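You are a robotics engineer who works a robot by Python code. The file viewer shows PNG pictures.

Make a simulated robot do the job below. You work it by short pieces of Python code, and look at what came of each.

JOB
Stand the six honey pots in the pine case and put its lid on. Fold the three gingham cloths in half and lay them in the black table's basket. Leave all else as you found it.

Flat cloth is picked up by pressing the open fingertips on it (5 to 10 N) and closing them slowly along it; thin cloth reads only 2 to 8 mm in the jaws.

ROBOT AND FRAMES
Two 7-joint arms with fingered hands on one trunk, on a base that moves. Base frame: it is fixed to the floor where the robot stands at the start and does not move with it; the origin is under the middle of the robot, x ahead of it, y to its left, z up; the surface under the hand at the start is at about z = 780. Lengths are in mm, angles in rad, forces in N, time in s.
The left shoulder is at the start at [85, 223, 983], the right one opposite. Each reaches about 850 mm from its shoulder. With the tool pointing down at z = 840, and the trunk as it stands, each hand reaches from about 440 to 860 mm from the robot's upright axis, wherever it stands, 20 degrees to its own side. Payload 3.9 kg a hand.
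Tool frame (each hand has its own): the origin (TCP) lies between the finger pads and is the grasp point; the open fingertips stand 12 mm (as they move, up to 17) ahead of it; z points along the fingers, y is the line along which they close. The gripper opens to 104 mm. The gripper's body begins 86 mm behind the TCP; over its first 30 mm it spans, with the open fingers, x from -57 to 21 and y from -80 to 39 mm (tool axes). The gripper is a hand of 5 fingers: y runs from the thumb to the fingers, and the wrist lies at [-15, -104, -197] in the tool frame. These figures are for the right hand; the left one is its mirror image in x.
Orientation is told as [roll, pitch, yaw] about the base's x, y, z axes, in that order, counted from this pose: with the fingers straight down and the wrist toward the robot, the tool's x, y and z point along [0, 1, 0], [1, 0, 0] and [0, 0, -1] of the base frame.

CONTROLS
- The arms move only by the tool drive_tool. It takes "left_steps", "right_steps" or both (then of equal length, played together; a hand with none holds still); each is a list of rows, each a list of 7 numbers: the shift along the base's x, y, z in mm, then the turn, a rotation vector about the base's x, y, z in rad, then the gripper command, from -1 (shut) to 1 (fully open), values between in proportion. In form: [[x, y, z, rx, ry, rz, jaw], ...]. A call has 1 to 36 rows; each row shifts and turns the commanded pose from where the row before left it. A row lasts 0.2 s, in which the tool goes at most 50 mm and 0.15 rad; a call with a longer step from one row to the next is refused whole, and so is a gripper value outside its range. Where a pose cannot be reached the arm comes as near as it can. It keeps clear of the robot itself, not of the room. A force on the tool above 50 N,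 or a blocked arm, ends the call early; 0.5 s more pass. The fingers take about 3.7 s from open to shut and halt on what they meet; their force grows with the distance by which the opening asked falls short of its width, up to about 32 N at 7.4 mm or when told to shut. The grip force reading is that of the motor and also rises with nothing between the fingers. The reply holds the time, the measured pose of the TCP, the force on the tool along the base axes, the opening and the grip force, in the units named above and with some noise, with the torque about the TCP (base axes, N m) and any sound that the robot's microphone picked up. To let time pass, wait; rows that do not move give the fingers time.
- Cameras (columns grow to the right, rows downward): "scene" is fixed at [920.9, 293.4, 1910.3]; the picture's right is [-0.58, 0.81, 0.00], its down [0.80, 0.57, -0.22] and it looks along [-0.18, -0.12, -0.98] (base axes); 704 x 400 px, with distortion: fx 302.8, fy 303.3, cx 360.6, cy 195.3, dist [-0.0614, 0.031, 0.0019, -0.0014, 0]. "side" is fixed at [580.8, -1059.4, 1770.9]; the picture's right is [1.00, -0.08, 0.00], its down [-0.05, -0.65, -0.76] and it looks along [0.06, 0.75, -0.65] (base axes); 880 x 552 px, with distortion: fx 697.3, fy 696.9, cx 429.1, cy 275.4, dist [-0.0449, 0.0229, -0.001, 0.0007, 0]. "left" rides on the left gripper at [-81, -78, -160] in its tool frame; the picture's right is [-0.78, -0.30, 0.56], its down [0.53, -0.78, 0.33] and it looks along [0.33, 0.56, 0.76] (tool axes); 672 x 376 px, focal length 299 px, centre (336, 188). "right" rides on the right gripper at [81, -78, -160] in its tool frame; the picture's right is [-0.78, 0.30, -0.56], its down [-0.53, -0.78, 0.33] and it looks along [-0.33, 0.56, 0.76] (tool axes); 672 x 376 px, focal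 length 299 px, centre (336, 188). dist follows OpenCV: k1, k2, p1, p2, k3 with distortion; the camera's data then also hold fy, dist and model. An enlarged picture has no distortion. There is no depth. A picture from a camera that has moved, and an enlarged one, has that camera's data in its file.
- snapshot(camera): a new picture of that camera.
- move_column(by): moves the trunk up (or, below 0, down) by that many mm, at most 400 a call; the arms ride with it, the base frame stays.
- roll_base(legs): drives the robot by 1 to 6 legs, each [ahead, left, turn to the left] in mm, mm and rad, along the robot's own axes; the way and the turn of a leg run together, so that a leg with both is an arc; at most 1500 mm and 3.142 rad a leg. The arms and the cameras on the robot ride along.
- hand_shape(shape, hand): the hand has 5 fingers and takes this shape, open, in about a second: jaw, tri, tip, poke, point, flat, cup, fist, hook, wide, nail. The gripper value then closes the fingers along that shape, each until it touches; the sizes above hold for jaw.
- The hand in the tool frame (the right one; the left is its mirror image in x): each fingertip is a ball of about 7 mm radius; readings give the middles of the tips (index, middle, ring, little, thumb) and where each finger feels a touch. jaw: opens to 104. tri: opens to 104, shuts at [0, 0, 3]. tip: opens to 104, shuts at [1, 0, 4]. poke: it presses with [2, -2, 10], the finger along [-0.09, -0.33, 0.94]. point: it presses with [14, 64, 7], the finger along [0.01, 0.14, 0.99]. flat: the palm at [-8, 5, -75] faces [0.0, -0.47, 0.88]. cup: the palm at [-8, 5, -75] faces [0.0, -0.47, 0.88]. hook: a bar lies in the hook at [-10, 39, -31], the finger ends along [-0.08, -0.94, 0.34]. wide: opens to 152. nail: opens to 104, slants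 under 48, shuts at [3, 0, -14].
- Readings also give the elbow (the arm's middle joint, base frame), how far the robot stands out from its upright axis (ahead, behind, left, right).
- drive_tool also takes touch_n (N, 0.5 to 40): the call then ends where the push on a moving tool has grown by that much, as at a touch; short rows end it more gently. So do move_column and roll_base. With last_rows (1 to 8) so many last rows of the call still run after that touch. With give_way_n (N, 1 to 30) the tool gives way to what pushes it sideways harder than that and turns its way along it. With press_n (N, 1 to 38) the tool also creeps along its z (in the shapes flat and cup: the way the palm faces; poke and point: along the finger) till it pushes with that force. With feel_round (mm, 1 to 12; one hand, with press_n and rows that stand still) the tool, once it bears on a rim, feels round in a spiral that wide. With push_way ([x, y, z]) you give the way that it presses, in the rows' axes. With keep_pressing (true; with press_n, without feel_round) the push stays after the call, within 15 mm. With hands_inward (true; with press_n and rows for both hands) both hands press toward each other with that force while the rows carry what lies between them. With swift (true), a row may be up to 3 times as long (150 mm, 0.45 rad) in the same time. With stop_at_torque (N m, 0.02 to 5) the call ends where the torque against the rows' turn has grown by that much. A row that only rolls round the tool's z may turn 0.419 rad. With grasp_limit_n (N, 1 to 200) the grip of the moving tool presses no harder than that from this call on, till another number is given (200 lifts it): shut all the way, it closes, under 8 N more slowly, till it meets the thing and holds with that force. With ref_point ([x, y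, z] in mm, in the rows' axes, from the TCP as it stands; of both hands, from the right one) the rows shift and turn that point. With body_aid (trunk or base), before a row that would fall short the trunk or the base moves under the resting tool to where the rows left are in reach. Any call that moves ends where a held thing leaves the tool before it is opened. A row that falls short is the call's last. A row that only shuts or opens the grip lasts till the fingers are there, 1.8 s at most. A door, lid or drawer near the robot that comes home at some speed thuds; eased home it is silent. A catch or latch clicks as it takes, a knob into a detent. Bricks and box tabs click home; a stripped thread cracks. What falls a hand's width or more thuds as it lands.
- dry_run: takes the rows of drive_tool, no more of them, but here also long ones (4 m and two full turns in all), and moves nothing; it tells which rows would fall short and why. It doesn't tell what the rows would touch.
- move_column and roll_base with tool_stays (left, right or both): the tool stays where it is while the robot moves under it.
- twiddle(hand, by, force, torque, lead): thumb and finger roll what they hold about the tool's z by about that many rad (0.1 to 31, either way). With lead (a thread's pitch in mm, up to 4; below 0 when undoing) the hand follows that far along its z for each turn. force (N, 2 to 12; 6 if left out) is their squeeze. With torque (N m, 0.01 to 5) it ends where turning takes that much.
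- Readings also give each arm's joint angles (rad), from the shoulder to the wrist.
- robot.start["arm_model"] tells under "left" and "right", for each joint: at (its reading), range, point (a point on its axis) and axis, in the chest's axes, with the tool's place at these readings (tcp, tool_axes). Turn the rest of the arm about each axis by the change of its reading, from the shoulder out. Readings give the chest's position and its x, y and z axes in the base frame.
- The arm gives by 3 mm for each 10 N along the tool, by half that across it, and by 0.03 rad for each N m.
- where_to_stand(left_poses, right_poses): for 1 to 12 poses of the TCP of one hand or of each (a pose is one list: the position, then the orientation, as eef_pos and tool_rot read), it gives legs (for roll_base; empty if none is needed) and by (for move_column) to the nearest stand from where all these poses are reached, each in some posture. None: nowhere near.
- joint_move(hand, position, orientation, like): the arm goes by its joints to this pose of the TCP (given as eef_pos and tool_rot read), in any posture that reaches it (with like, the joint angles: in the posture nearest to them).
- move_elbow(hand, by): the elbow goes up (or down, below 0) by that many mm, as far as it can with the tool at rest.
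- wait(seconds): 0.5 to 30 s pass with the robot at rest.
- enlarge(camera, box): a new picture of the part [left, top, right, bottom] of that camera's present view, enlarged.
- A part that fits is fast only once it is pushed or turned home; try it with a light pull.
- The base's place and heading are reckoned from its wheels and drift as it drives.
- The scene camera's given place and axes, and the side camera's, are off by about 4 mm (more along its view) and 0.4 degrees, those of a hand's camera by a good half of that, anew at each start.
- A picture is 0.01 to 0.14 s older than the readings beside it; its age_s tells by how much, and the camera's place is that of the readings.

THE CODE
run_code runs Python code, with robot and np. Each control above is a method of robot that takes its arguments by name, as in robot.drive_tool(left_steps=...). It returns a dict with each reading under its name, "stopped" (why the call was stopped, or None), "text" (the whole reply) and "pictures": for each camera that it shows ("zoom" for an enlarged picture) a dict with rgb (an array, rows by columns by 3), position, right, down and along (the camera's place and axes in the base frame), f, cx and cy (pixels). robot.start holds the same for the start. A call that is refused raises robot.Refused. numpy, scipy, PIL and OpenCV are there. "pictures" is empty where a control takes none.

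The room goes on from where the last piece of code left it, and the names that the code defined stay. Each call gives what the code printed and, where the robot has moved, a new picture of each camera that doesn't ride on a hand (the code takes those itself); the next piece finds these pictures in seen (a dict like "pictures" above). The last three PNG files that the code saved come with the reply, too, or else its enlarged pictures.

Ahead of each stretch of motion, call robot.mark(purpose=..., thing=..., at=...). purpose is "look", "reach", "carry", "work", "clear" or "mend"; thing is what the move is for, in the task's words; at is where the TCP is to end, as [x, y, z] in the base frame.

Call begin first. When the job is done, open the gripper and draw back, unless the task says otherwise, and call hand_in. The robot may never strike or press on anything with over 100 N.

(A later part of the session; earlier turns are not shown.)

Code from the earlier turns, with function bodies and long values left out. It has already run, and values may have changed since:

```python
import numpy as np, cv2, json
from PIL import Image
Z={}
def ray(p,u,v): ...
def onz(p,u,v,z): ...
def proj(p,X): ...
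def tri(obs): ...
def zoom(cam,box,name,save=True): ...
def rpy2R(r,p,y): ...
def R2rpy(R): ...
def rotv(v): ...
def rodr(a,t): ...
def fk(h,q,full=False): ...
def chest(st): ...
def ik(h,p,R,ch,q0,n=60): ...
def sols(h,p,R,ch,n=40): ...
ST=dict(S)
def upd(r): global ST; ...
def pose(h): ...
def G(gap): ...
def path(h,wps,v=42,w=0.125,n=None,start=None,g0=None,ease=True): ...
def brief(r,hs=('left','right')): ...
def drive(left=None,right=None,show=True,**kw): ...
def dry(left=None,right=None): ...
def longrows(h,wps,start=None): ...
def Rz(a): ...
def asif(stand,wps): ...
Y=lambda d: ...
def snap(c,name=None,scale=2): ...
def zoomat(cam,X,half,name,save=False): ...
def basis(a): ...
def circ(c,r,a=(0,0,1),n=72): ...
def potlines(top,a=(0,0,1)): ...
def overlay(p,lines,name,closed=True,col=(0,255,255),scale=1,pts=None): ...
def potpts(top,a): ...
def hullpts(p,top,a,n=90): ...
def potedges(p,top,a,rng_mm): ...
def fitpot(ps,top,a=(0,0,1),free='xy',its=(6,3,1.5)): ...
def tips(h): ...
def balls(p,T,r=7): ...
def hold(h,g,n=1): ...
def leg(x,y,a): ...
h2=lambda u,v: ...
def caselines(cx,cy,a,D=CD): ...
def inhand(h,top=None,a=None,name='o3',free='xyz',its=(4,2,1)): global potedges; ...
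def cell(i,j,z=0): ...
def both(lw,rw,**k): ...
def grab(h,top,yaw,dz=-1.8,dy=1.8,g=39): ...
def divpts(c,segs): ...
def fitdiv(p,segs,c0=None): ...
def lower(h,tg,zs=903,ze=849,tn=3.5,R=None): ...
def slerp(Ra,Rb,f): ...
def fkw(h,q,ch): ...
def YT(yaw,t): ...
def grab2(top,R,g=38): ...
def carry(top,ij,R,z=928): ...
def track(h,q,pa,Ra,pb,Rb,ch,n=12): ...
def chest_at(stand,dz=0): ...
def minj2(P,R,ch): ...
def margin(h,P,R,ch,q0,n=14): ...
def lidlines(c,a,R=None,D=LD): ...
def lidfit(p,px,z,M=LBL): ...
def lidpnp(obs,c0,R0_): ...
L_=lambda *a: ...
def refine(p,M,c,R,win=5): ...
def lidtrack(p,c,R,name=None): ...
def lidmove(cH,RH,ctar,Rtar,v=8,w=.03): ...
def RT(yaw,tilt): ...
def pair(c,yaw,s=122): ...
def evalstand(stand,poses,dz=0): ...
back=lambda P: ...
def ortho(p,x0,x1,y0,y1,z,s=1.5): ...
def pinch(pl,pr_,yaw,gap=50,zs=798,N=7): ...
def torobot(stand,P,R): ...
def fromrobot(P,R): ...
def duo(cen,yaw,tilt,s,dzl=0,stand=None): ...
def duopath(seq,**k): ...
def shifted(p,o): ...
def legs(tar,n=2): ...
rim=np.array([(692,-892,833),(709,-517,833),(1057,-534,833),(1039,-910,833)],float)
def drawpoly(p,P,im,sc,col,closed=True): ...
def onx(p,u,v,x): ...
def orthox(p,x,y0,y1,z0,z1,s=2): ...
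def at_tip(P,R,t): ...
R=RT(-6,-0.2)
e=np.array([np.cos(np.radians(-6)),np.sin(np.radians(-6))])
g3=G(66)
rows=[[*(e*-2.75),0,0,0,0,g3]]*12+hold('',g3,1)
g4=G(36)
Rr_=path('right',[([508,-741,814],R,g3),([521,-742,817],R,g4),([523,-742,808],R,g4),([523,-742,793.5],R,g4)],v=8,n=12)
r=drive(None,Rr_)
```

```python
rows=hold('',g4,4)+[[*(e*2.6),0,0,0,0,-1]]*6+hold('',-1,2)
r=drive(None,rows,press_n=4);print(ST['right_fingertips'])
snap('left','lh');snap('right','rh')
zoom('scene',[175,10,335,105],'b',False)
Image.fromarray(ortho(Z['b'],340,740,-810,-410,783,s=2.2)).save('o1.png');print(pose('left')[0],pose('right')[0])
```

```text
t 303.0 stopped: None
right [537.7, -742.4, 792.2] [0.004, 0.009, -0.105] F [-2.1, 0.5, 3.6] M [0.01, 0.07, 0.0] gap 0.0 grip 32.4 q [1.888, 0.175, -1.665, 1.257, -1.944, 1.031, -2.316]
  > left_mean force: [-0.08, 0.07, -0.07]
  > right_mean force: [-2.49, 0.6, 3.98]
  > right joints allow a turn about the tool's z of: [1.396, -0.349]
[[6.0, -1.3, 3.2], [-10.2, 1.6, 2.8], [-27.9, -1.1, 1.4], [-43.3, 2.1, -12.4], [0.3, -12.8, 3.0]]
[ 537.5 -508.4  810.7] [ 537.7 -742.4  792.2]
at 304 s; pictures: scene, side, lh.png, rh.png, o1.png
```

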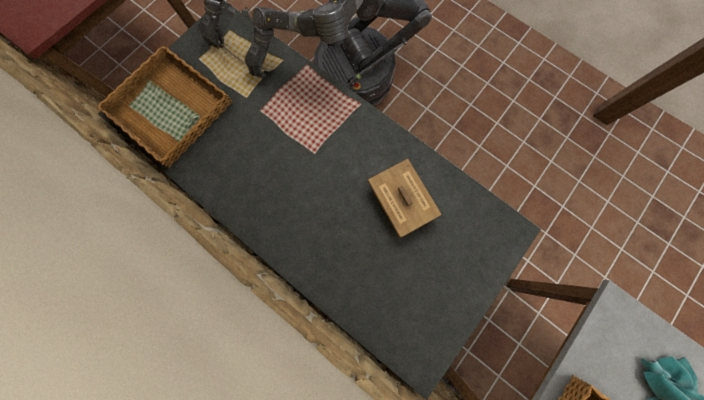

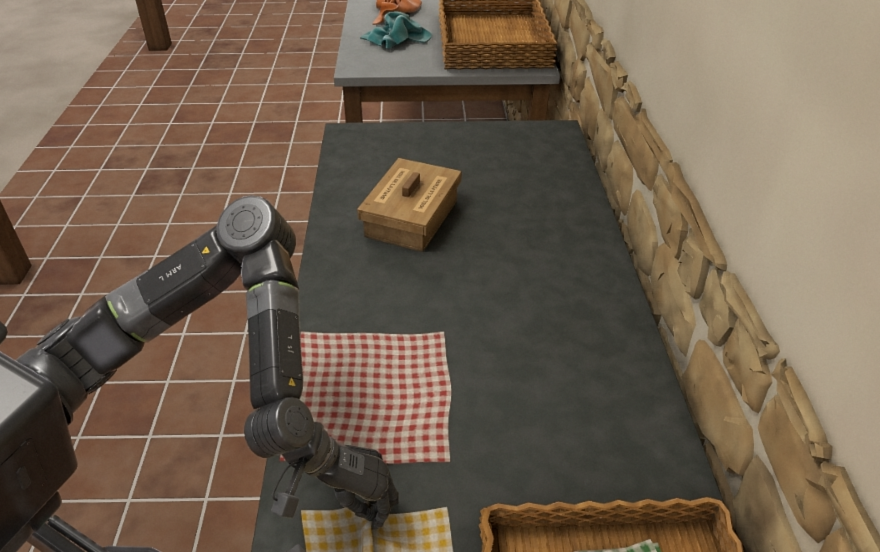

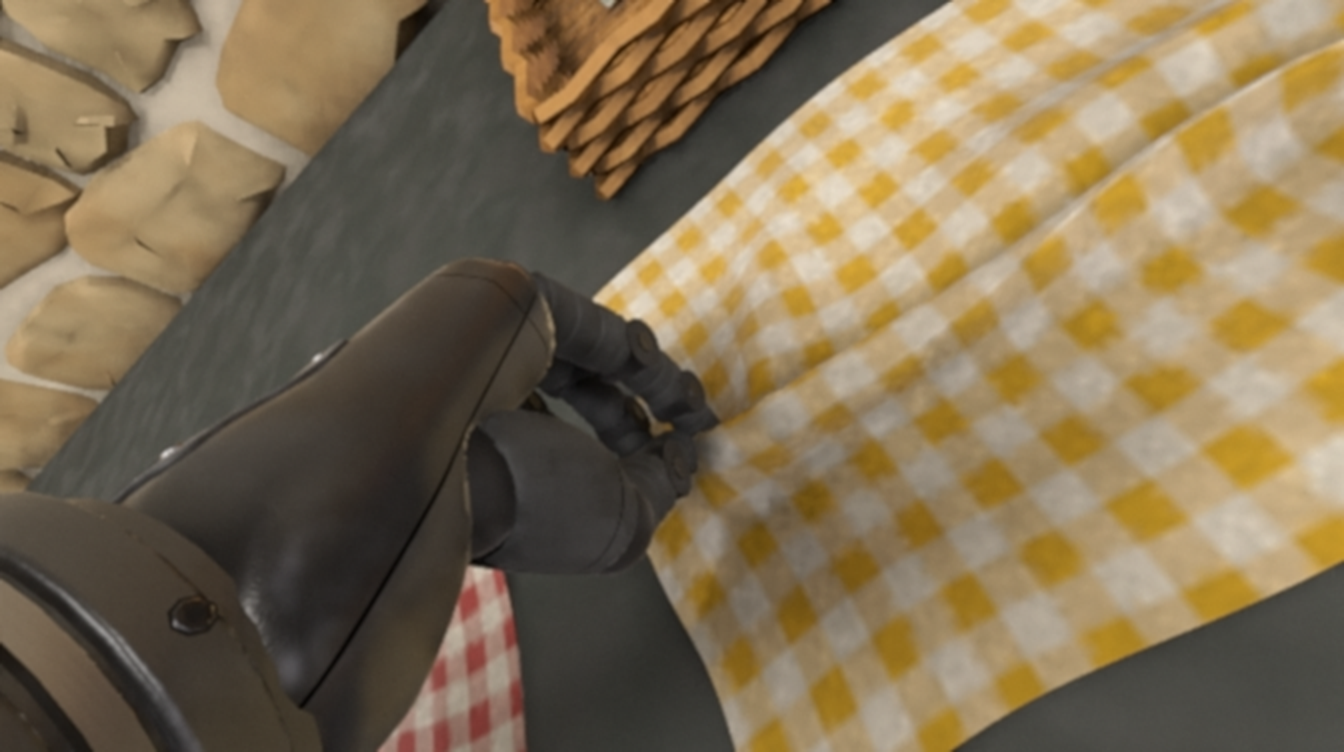

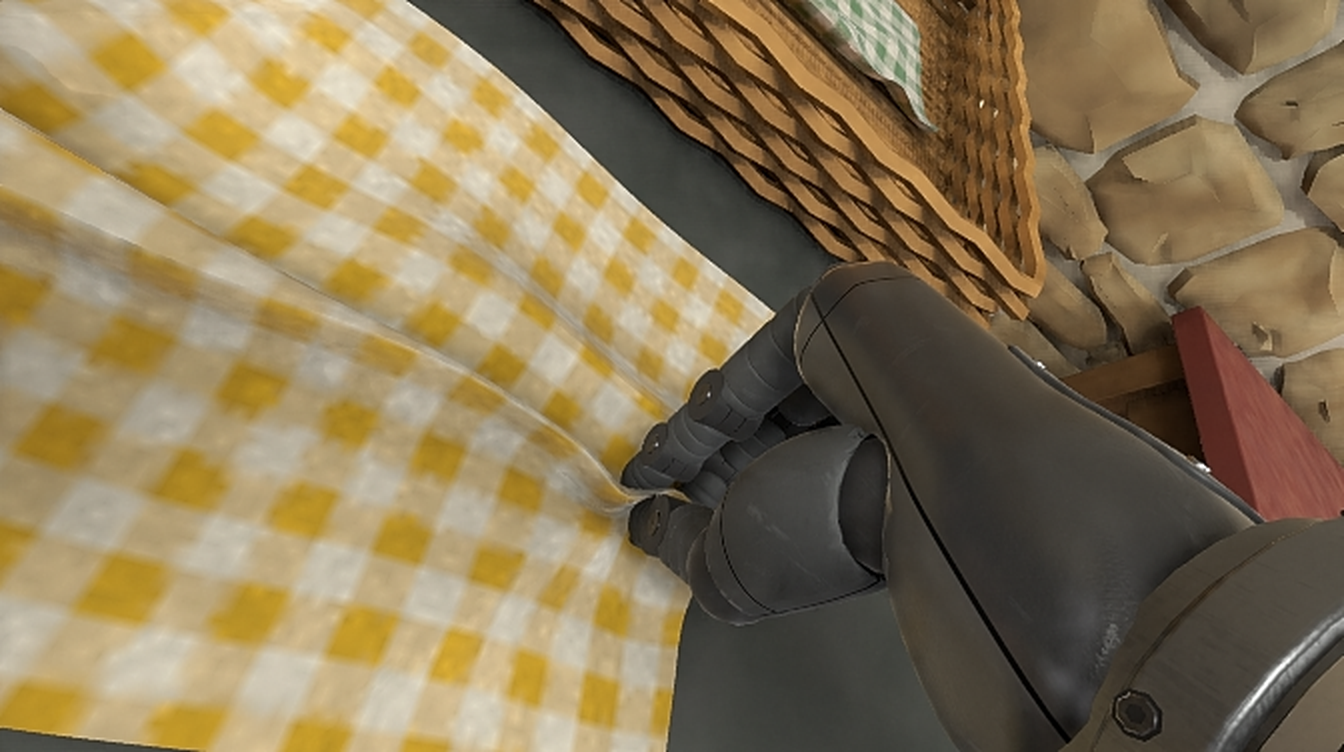

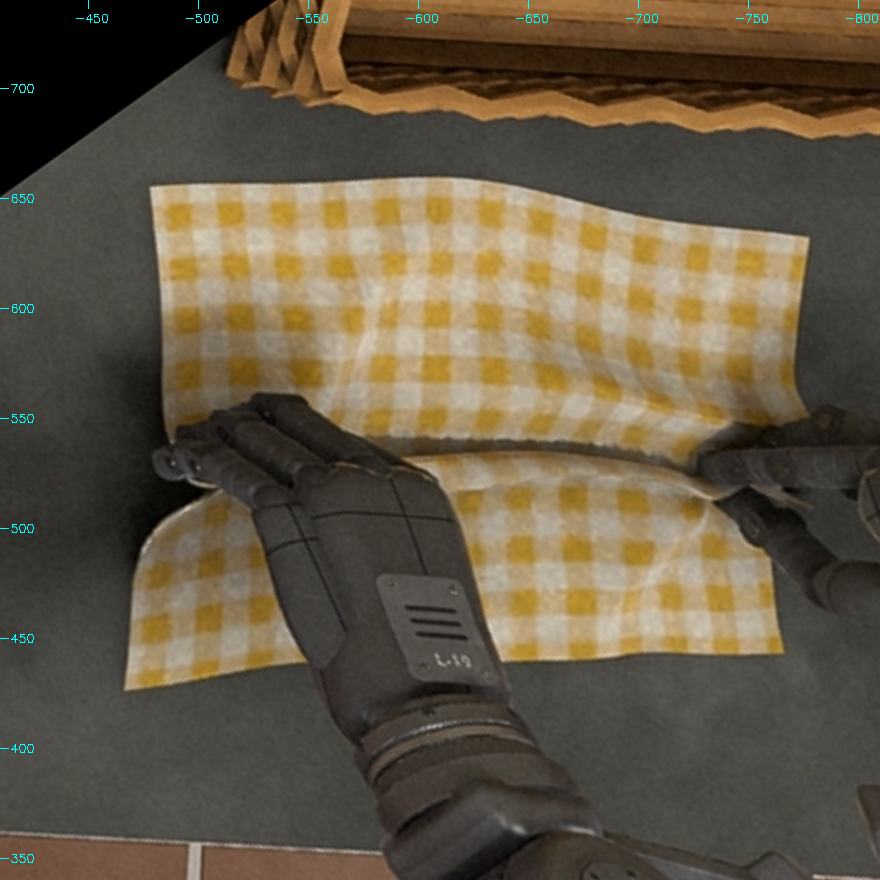

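```python
def duo2(cen,yaw,tilt,s,dz=0,off=(0,0),stand=None):
    pl,pr_=pair(cen,yaw,s);R=RT(yaw,tilt)
    pl=pl+[0,0,dz/2]-R@np.array([0,off[0],0]);pr_=pr_-[0,0,dz/2]-R@np.array([0,off[1],0])
    if stand: (pl,_),(pr_,R)=fromrobot(*torobot(stand,pl,R)),fromrobot(*torobot(stand,pr_,R))
    return (pl,R),(pr_,R)
BST=(222,-565,-0.48);OFF=(11,-6);s=116.5
seq=[duo2([541,-625.5,835],-4.2,2,s,20,OFF),duo2([560,-626,920],-4,10,s,22,OFF),duo2([930,-722,990],-2.7,24,s,22,OFF,BST)]
print(seq[-1][0][0],seq[-1][1][0])
Lr,Rr_=duopath(seq,v=22,w=.08);tx=robot.dry_run(left_steps=Lr,right_steps=Rr_)['text'];print(len(Lr),tx[:40])
if 'every row' in tx:
    robot.mark(purpose='work',thing='yellow gingham cloth',at=((seq[-1][0][0]+seq[-1][1][0])/2).round().tolist())
    drive(Lr,Rr_);print(ST['left_fingertips'],ST['right_fingertips'])
    snap('left','lh');snap('right','rh');zoom('scene',[130,0,300,110],'b')
```

```text
[ 637.82 -522.91  996.53] [ 638.62 -756.42  981.44]
13 every row is in reach
left fingertips at
t 307.0 stopped: None
left [638.6, -523.1, 996.5] [-0.004, -0.421, -0.061] F [0.1, -0.2, 0.0] M [0.0, 0.05, -0.01] gap 6.0 grip 32.1 q [-0.445, 2.391, 0.862, 1.829, 1.044, -1.201, 1.567]
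right [640.0, -756.8, 980.2] [-0.002, -0.424, -0.065] F [-0.3, 0.4, 0.3] M [-0.02, 0.02, -0.02] gap 0.0 grip 31.9 q [2.049, 0.068, -1.534, 0.97, -2.019, 0.812, -2.457]
  > left joints allow a turn about the tool's z of: [2.443, -0.873]
  > right joints allow a turn about the tool's z of: [1.047, -0.175]
[[-8.6, 13.7, 5.3], [10.1, 12.6, 1.6], [27.2, 8.2, 0.0], [41.5, 9.9, -11.5], [-1.2, 8.4, -2.9]] [[6.5, 1.1, 3.3], [-12.0, 1.1, 4.5], [-27.9, -1.1, 1.4], [-43.3, 2.1, -12.4], [-2.0, -9.6, 2.8]]
at 308 s; pictures: scene, side, lh.png, rh.png, b.png
```

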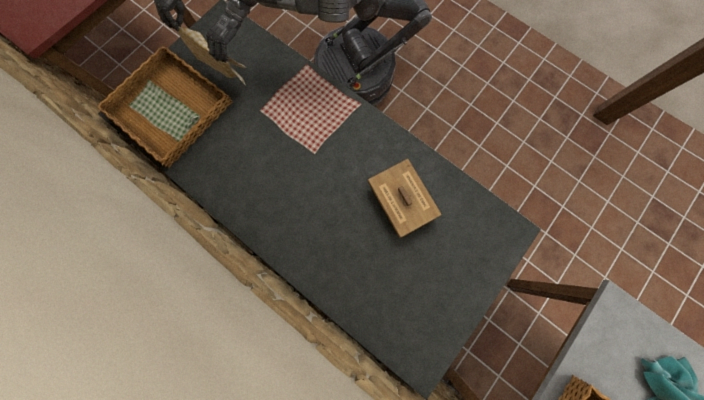

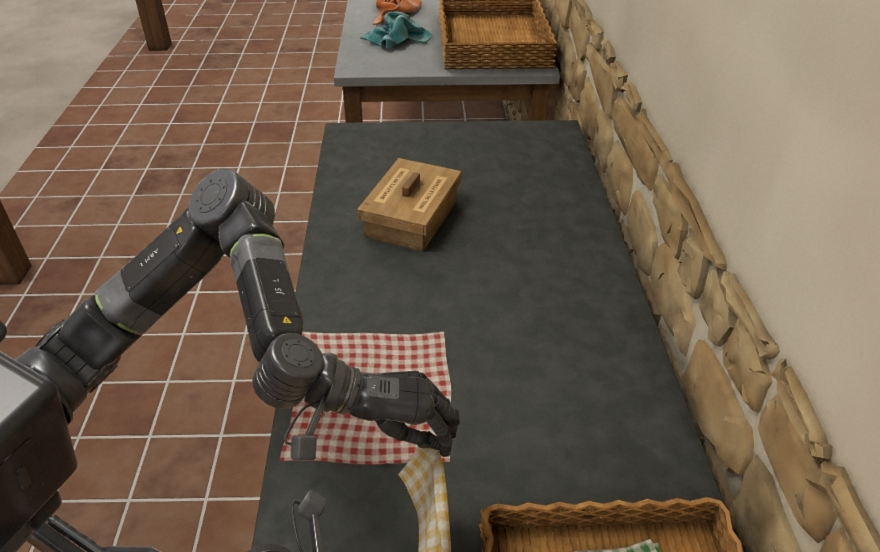

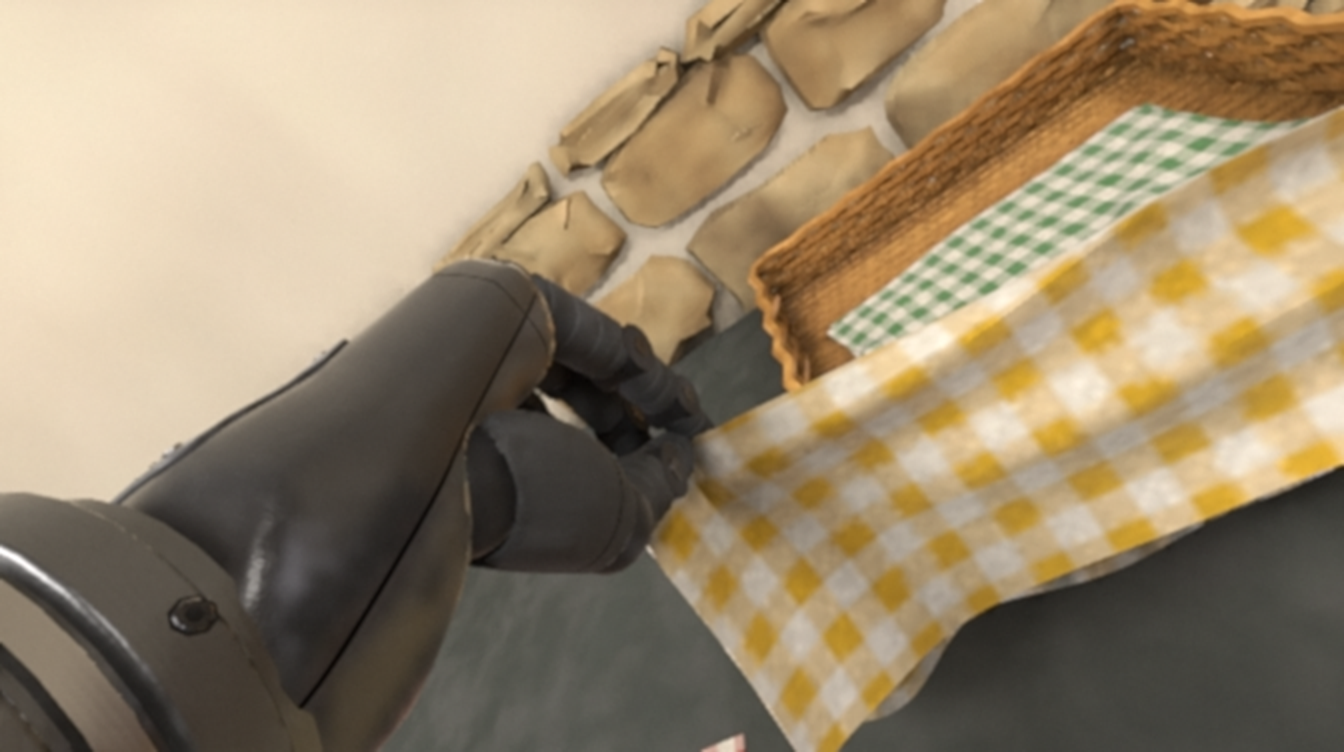

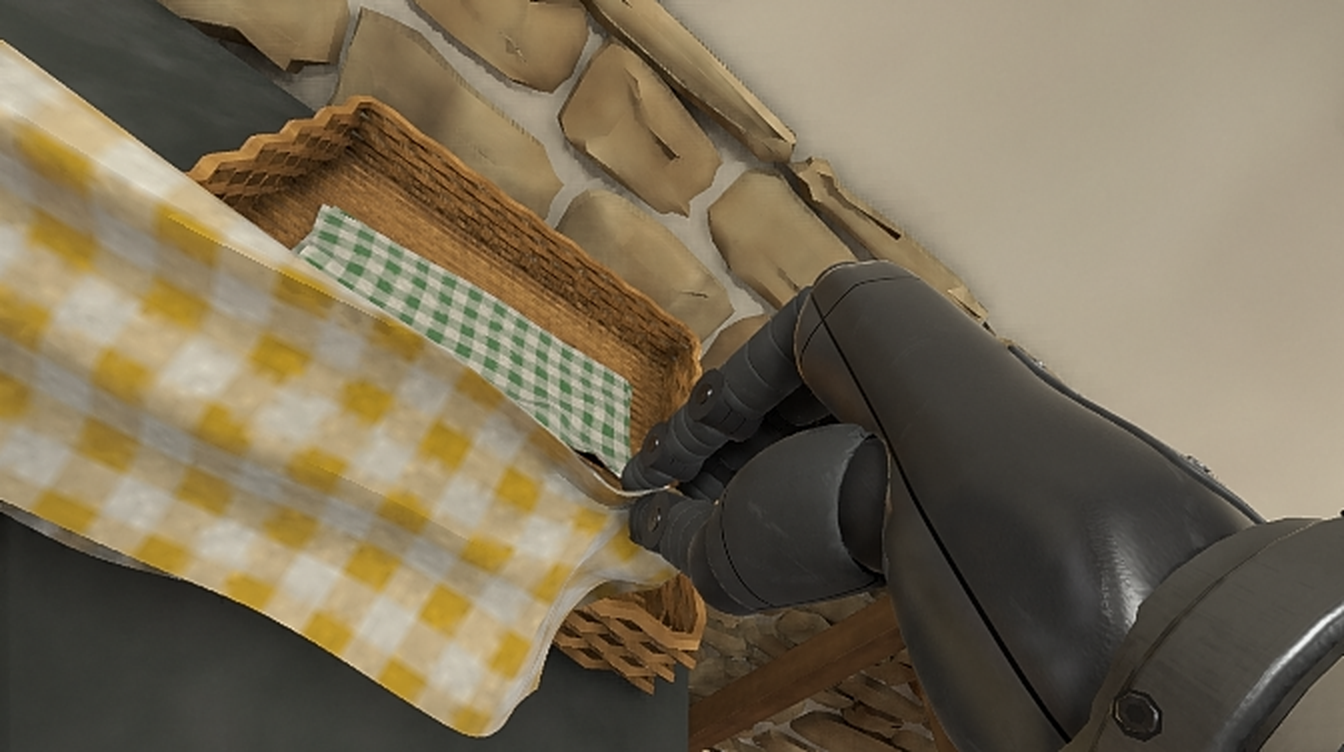

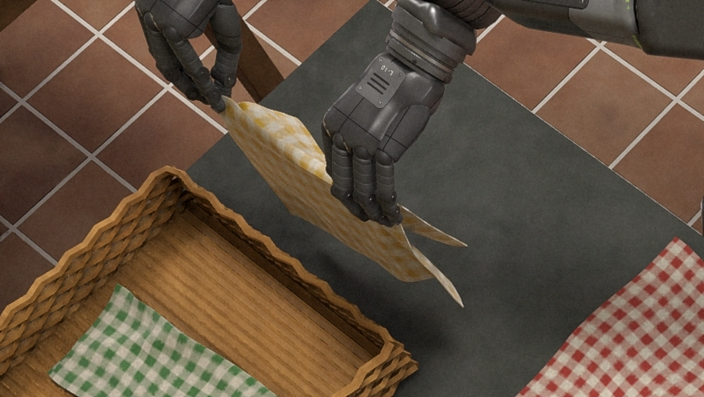

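```python
snap('left','lh',1);snap('right','rh',1)
zoom('scene',[165,15,265,95],'c');zoom('side',[340,430,535,552],'a')
def st(n1,q1,n2,q2): return tri([(Z[n1],*q1),(Z[n2],*q2)])
Image.fromarray(np.concatenate([orthox(Z['lh'],615,-820,-440,830,1040),orthox(Z['rh'],615,-820,-440,830,1040)],1)).save('o1.png')
```

```text
at 308 s; pictures: c.png, a.png, o1.png
```

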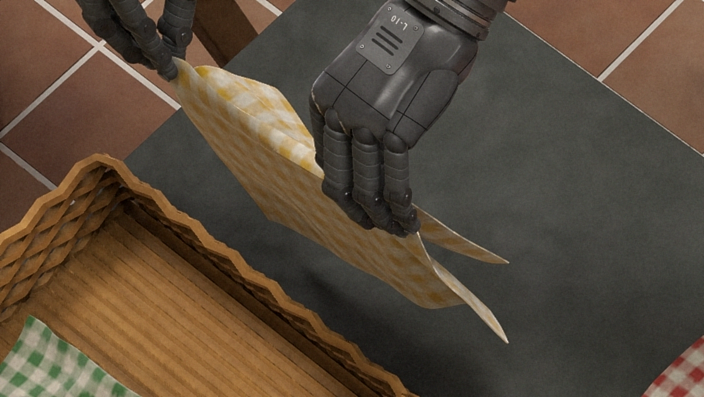

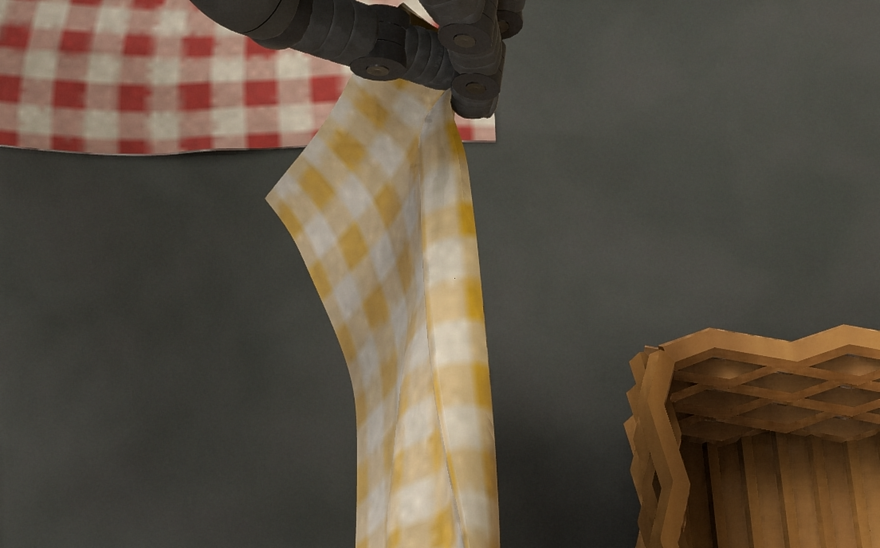

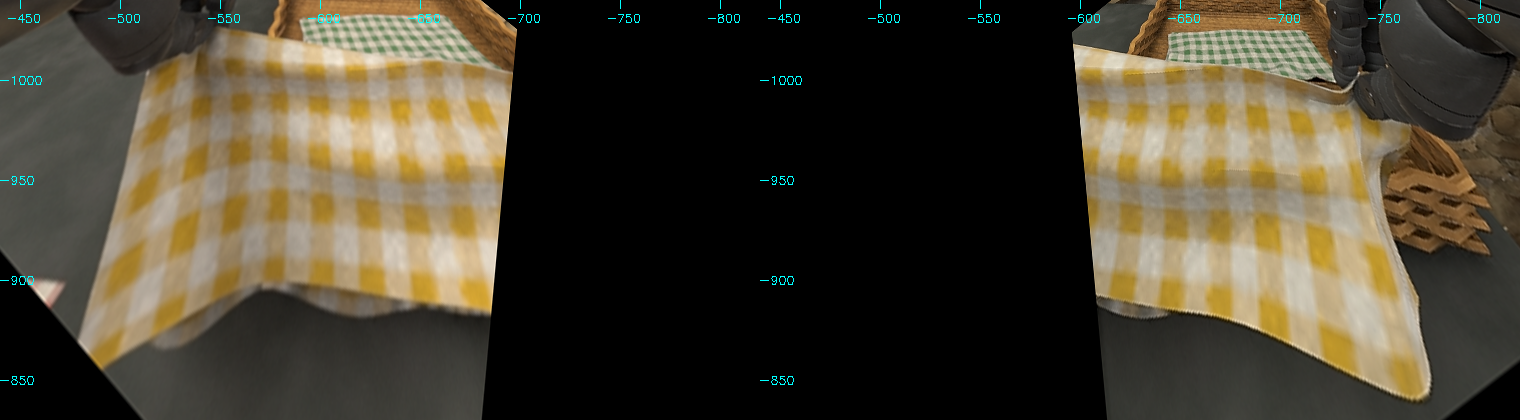

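```python
print('L near corner',st('c',(508,263),'a',(265,199)))
for z in (860,870,880): print(z,'L far corner',onz(Z['c'],508,343,z).round(),'R far',onz(Z['c'],268,218,z).round())
for x in (590,600,610,620): print(x,'R bulge',onx(Z['rh'],*h2(490,738),x).round(),onx(Z['rh'],*h2(538,690),x).round())
print(pose('left')[0],pose('right')[0])
zoom('right',[200,230,360,376],'d');zoom('scene',[180,15,230,55],'e')
```

```text
L near corner (array([ 582.8, -486.9,  894.8]), [0.3, 0.3])
860 L far corner [ 628. -465.  860.] R far [ 655. -706.  860.]
870 L far corner [ 631. -458.  870.] R far [ 658. -696.  870.]
880 L far corner [ 634. -451.  880.] R far [ 660. -687.  880.]
590 R bulge [ 590. -750.  902.] [ 590. -746.  938.]
600 R bulge [ 600. -761.  879.] [ 600. -756.  919.]
610 R bulge [ 610. -771.  855.] [ 610. -766.  900.]
620 R bulge [ 620. -782.  831.] [ 620. -775.  880.]
[ 638.6 -523.1  996.5] [ 640.  -756.8  980.2]
at 308 s; pictures: d.png, e.png
```

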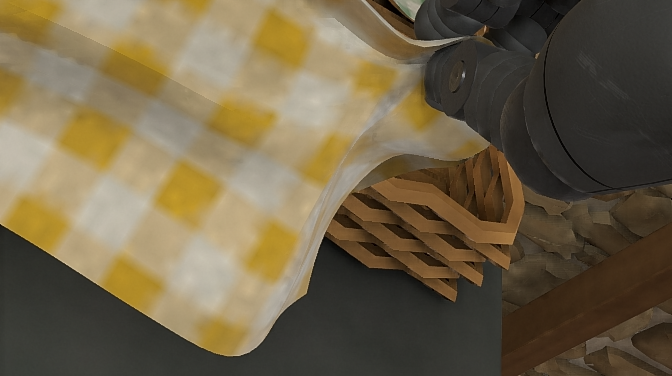

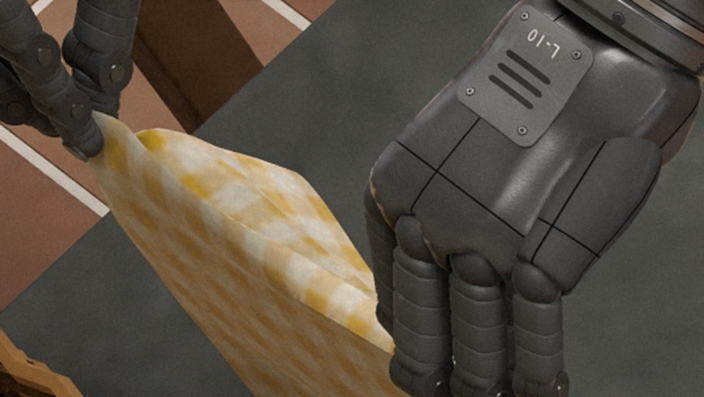

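```python
def duo3(cen,yaw,tilt,s,dz=0,off=(0,0),dy=(0,0),stand=None):
    pl,pr_=pair(cen,yaw,s);out=[]
    for p,sg,o,d in((pl,1,off[0],dy[0]),(pr_,-1,off[1],dy[1])):
        R=RT(yaw+d,tilt);p=p+[0,0,sg*dz/2]-R@np.array([0,o,0])
        if stand: p,R=fromrobot(*torobot(stand,p,R))
        out.append((p,R))
    return tuple(out)
seq=[duo3([945,-722,990],-2.7,32,118.5,25,OFF,(-14,0),BST)]
Lr,Rr_=duopath(seq,v=8,w=.05);tx=robot.dry_run(left_steps=Lr,right_steps=Rr_)['text'];print(len(Lr),tx[:40])
if 'every row' in tx:
    robot.mark(purpose='carry',thing='yellow gingham cloth',at=[830,-718,825])
    drive(Lr,Rr_);print(ST['left_fingertips'],ST['right_fingertips'])
    snap('left','lh');snap('right','rh');zoom('scene',[160,15,260,95],'c')
```

```text
8 every row is in reach
left fingertips at
t 310.3 stopped: None
left [653.8, -519.2, 996.5] [0.0, -0.557, -0.304] F [-0.2, -2.1, -0.2] M [-0.03, 0.02, -0.02] gap 6.0 grip 31.4 q [-0.45, 2.225, 0.833, 1.904, 0.805, -0.949, 1.487]
right [652.5, -757.9, 980.6] [0.002, -0.555, -0.063] F [0.1, 2.6, 0.6] M [0.02, 0.07, 0.0] gap 0.0 grip 31.9 q [2.018, 0.098, -1.555, 1.031, -2.21, 0.698, -2.293]
  > left joints allow a turn about the tool's z of: [0.524, -1.571]
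  > right joints allow a turn about the tool's z of: [1.047, -0.175]
[[-8.6, 13.7, 5.3], [10.1, 12.6, 1.6], [27.2, 8.2, 0.0], [41.5, 9.9, -11.5], [-1.2, 8.4, -2.9]] [[6.5, 1.1, 3.3], [-12.0, 1.1, 4.5], [-27.9, -1.1, 1.4], [-43.3, 2.1, -12.4], [-2.0, -9.6, 2.8]]
at 311 s; pictures: scene, side, lh.png, rh.png, c.png
```

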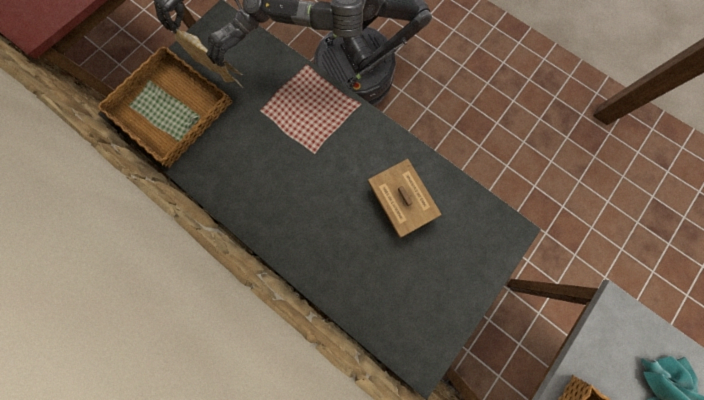

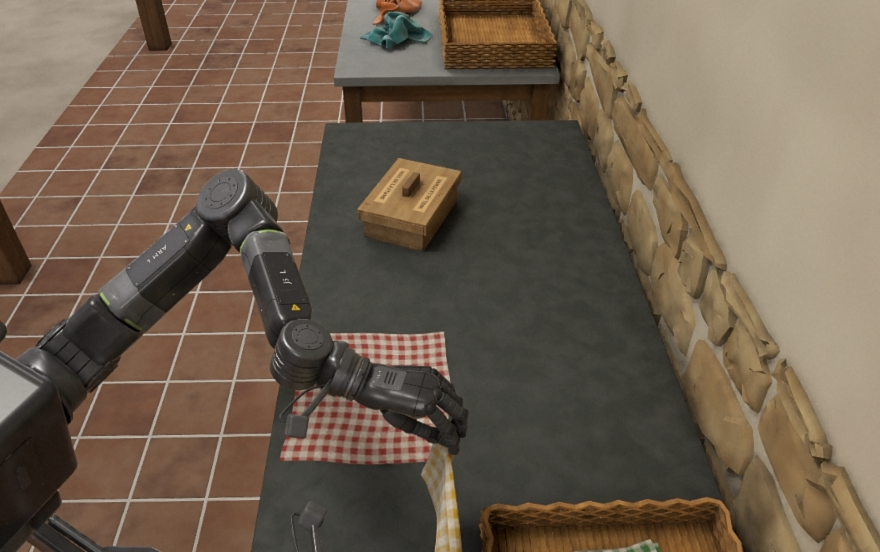

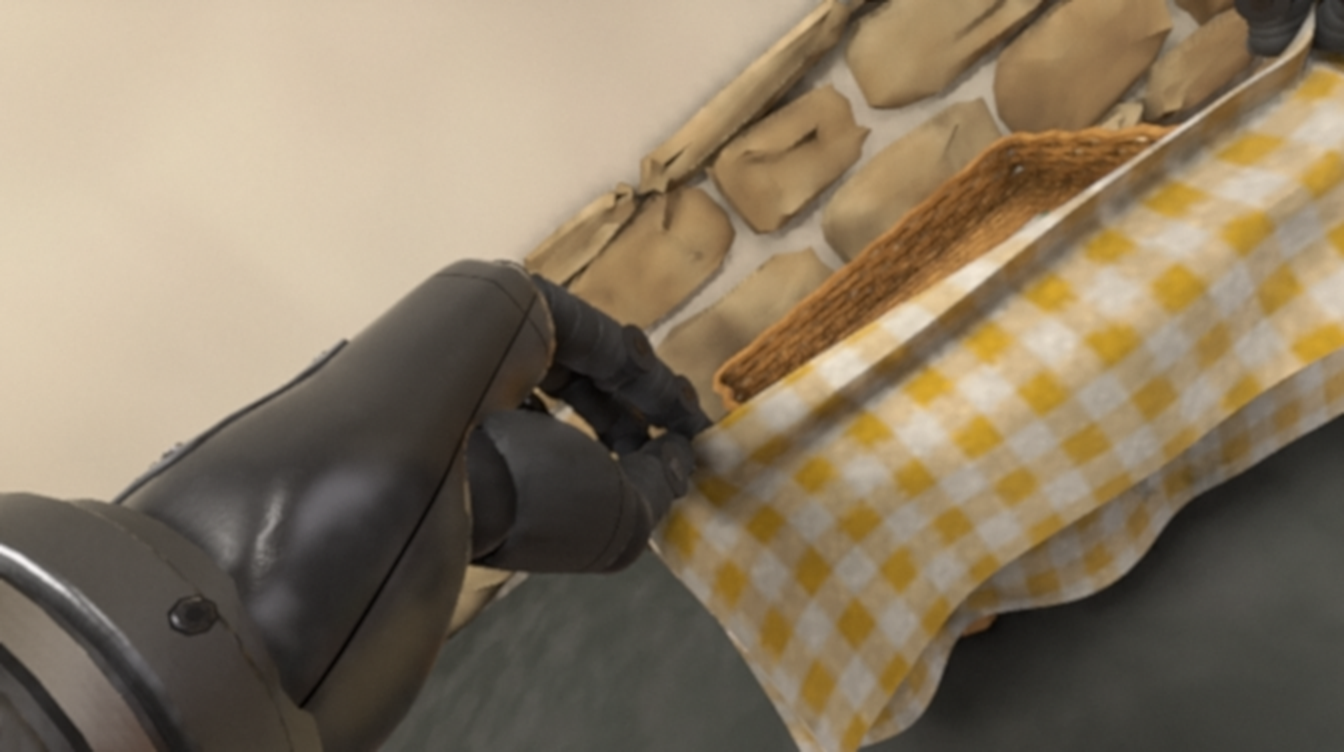

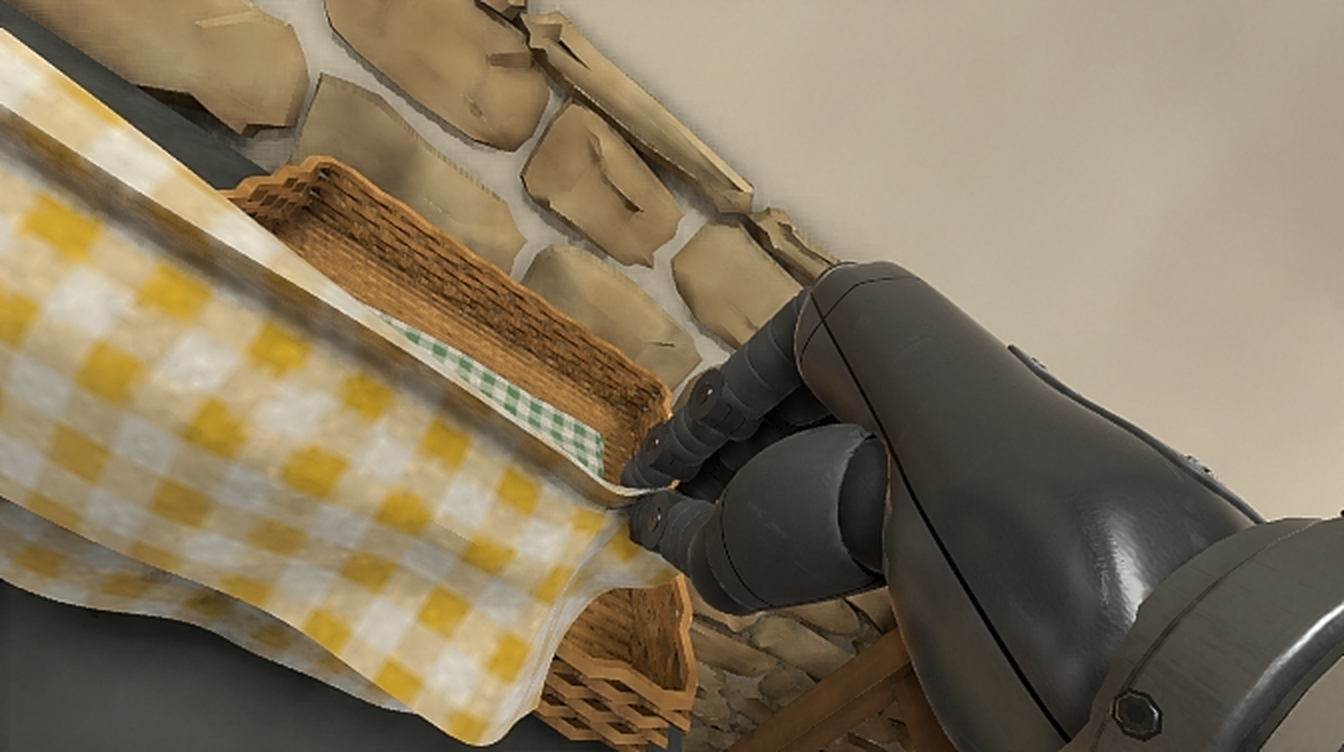

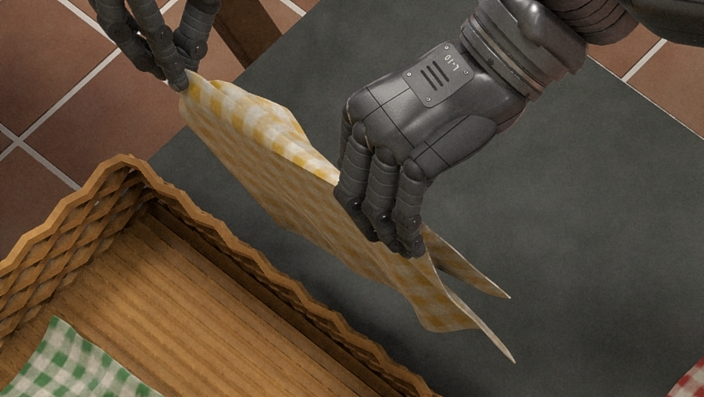

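```python
lg=leg(*BST);print(lg)
r=upd(robot.roll_base(legs=[lg]));brief(r);print(r['robot x, y, heading'])
snap('left','lh',1);snap('right','rh',1);zoom('scene',[70,45,215,165],'b')
for n in('lh','rh'):
    p=Z[n];im=np.array(Image.fromarray(p['rgb']).resize((1344,752),Image.LANCZOS));drawpoly(p,rim,im,2,(0,255,255));Image.fromarray(im).save(n+'o.png')
```

```text
[297.20555636406846, 52.01893284958915, 0.016000000000000014]
t 313.4 stopped: None
left [942.2, -601.3, 995.8] [0.0, -0.557, -0.285] F [-0.2, -2.6, 0.0] M [0.02, 0.04, 0.04] gap 6.0 grip 32.2 q [-0.443, 2.225, 0.834, 1.915, 0.805, -0.96, 1.492]
right [945.9, -840.1, 980.7] [0.002, -0.555, -0.045] F [-0.1, 2.6, 0.9] M [0.01, 0.1, -0.01] gap 0.0 grip 32.1 q [2.021, 0.11, -1.553, 1.051, -2.215, 0.703, -2.285]
[219.6, -565.8, -0.483]
at 314 s; pictures: scene, side, b.png, lho.png, rho.png
```

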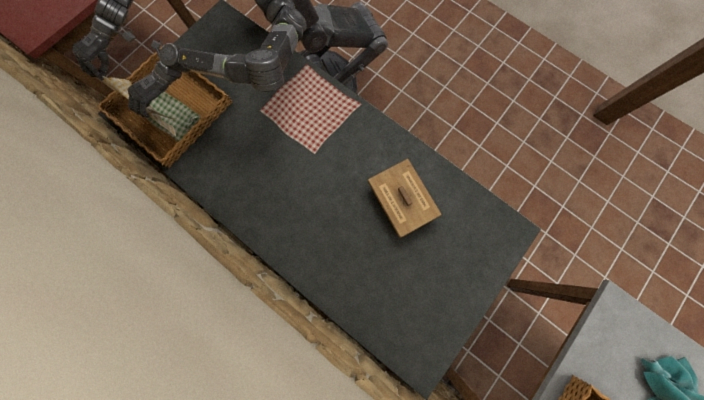

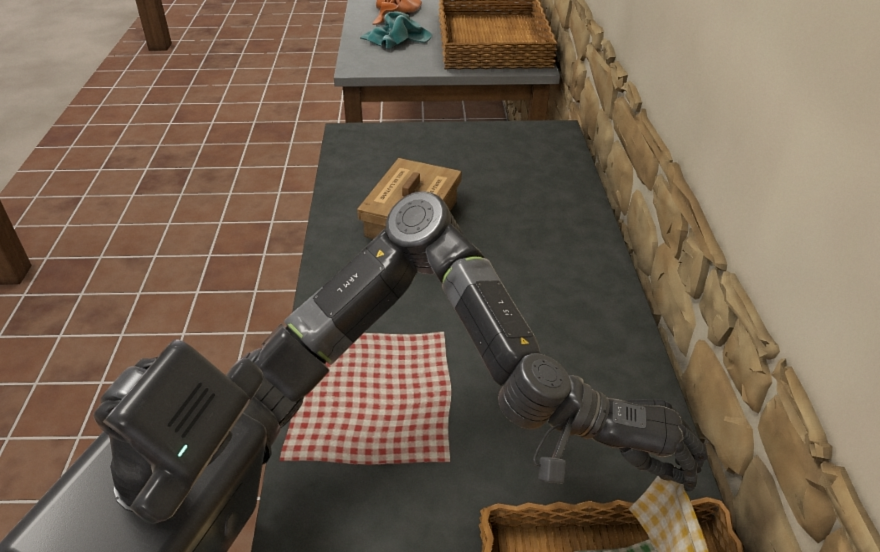

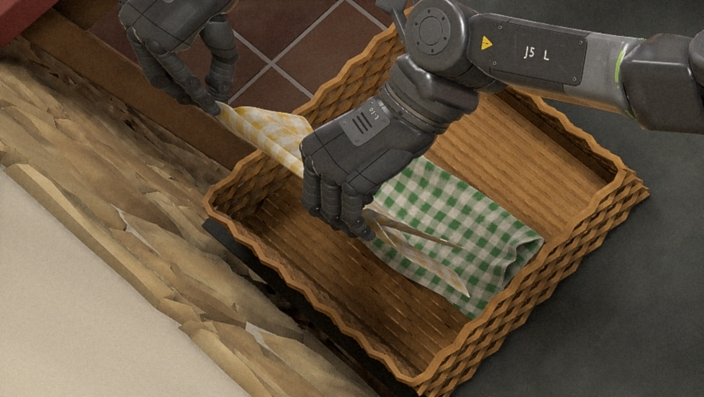

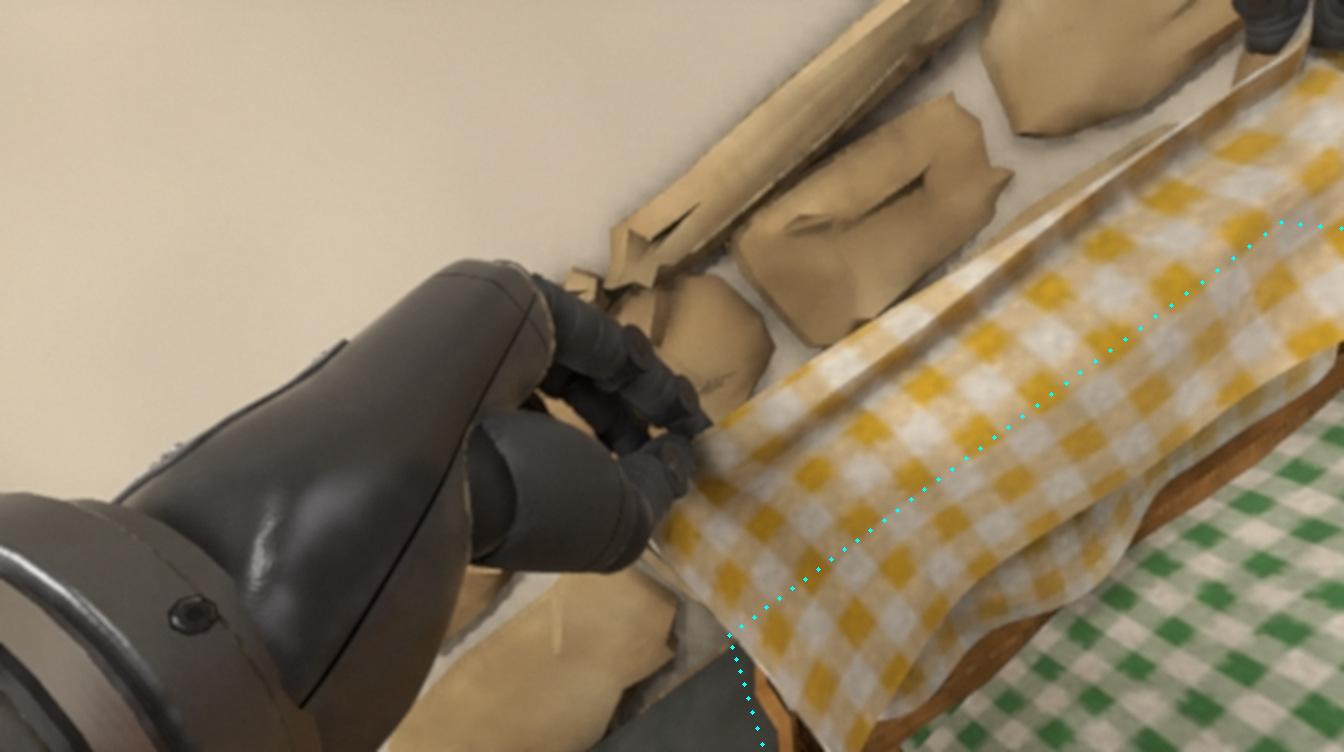

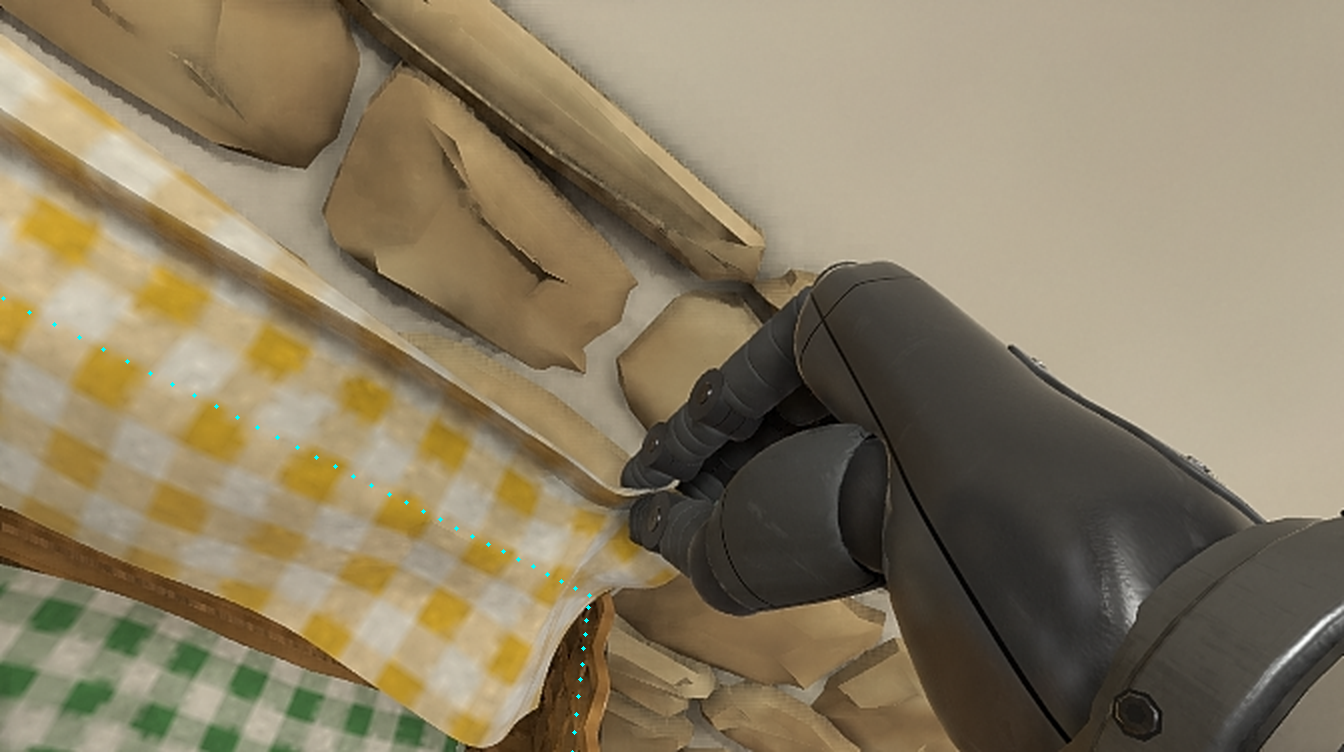

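```python
def duo4(cen,tilt,dz,dx,s=118,yaw=-2.7,dy=(-14,0)):
    a=duo3(cen,yaw,tilt,s,dz,OFF,dy);f=Rz(np.radians(yaw))@np.array([dx/2,0,0])
    return (a[0][0]-f,a[0][1]),(a[1][0]+f,a[1][1])
seq=[duo4([990,-727,955],36,25,0),duo4([1002,-728,925],37,25,0),duo4([994,-728,903],37,25,0),duo4([955,-726,884],35,24,4),duo4([890,-723,872],34,20,14)]
Lr,Rr_=duopath(seq,v=13,w=.06);tx=robot.dry_run(left_steps=Lr,right_steps=Rr_)['text'];print(len(Lr),tx[:400])
if 'every row' in tx:
    drive(Lr,Rr_);print(ST['left_fingertips'],ST['right_fingertips'])
    snap('left','lh');snap('right','rh');zoom('scene',[90,50,215,165],'b')
```

```text
20 every row is in reach
left fingertips at the last pose, as now bent (base frame): [[891.0, -615.0, 880.0], [893.0, -595.0, 881.0], [894.0, -579.0, 880.0], [893.0, -563.0, 892.0], [885.0, -605.0, 883.0]]
right fingertips at the last pose, as now bent (base frame): [[899.0, -835.0, 863.0], [898.0, -853.0, 863.0], [894.0, -869.0, 864.0], [889.0, -884.0, 876.0], [889.0, -843.0, 857.0]]
t 321.1 stopped: None
left [879.8, -602.2, 875.8] [0.002, -0.593, -0.293] F [-0.2, -2.1, -0.1] M [0.01, 0.01, 0.04] gap 6.0 grip 31.7 q [-0.707, 2.155, 0.813, 2.218, 0.337, -1.187, 1.852]
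right [895.8, -840.7, 865.4] [-0.004, -0.597, -0.042] F [-0.1, 2.5, 0.3] M [-0.01, 0.03, -0.05] gap 0.0 grip 31.9 q [1.77, 0.288, -1.548, 1.426, -2.724, 0.759, -1.929]
  > left joints allow a turn about the tool's z of: [6.283, -1.571]
  > right joints allow a turn about the tool's z of: [1.92, -0.524]
[[-8.6, 13.7, 5.3], [10.1, 12.6, 1.6], [27.2, 8.2, 0.0], [41.5, 9.9, -11.5], [-1.2, 8.4, -2.9]] [[6.3, 1.6, 2.9], [-12.0, 1.1, 4.5], [-27.9, -1.1, 1.4], [-43.3, 2.1, -12.4], [-2.0, -9.6, 2.8]]
at 321 s; pictures: scene, side, lh.png, rh.png, b.png
```

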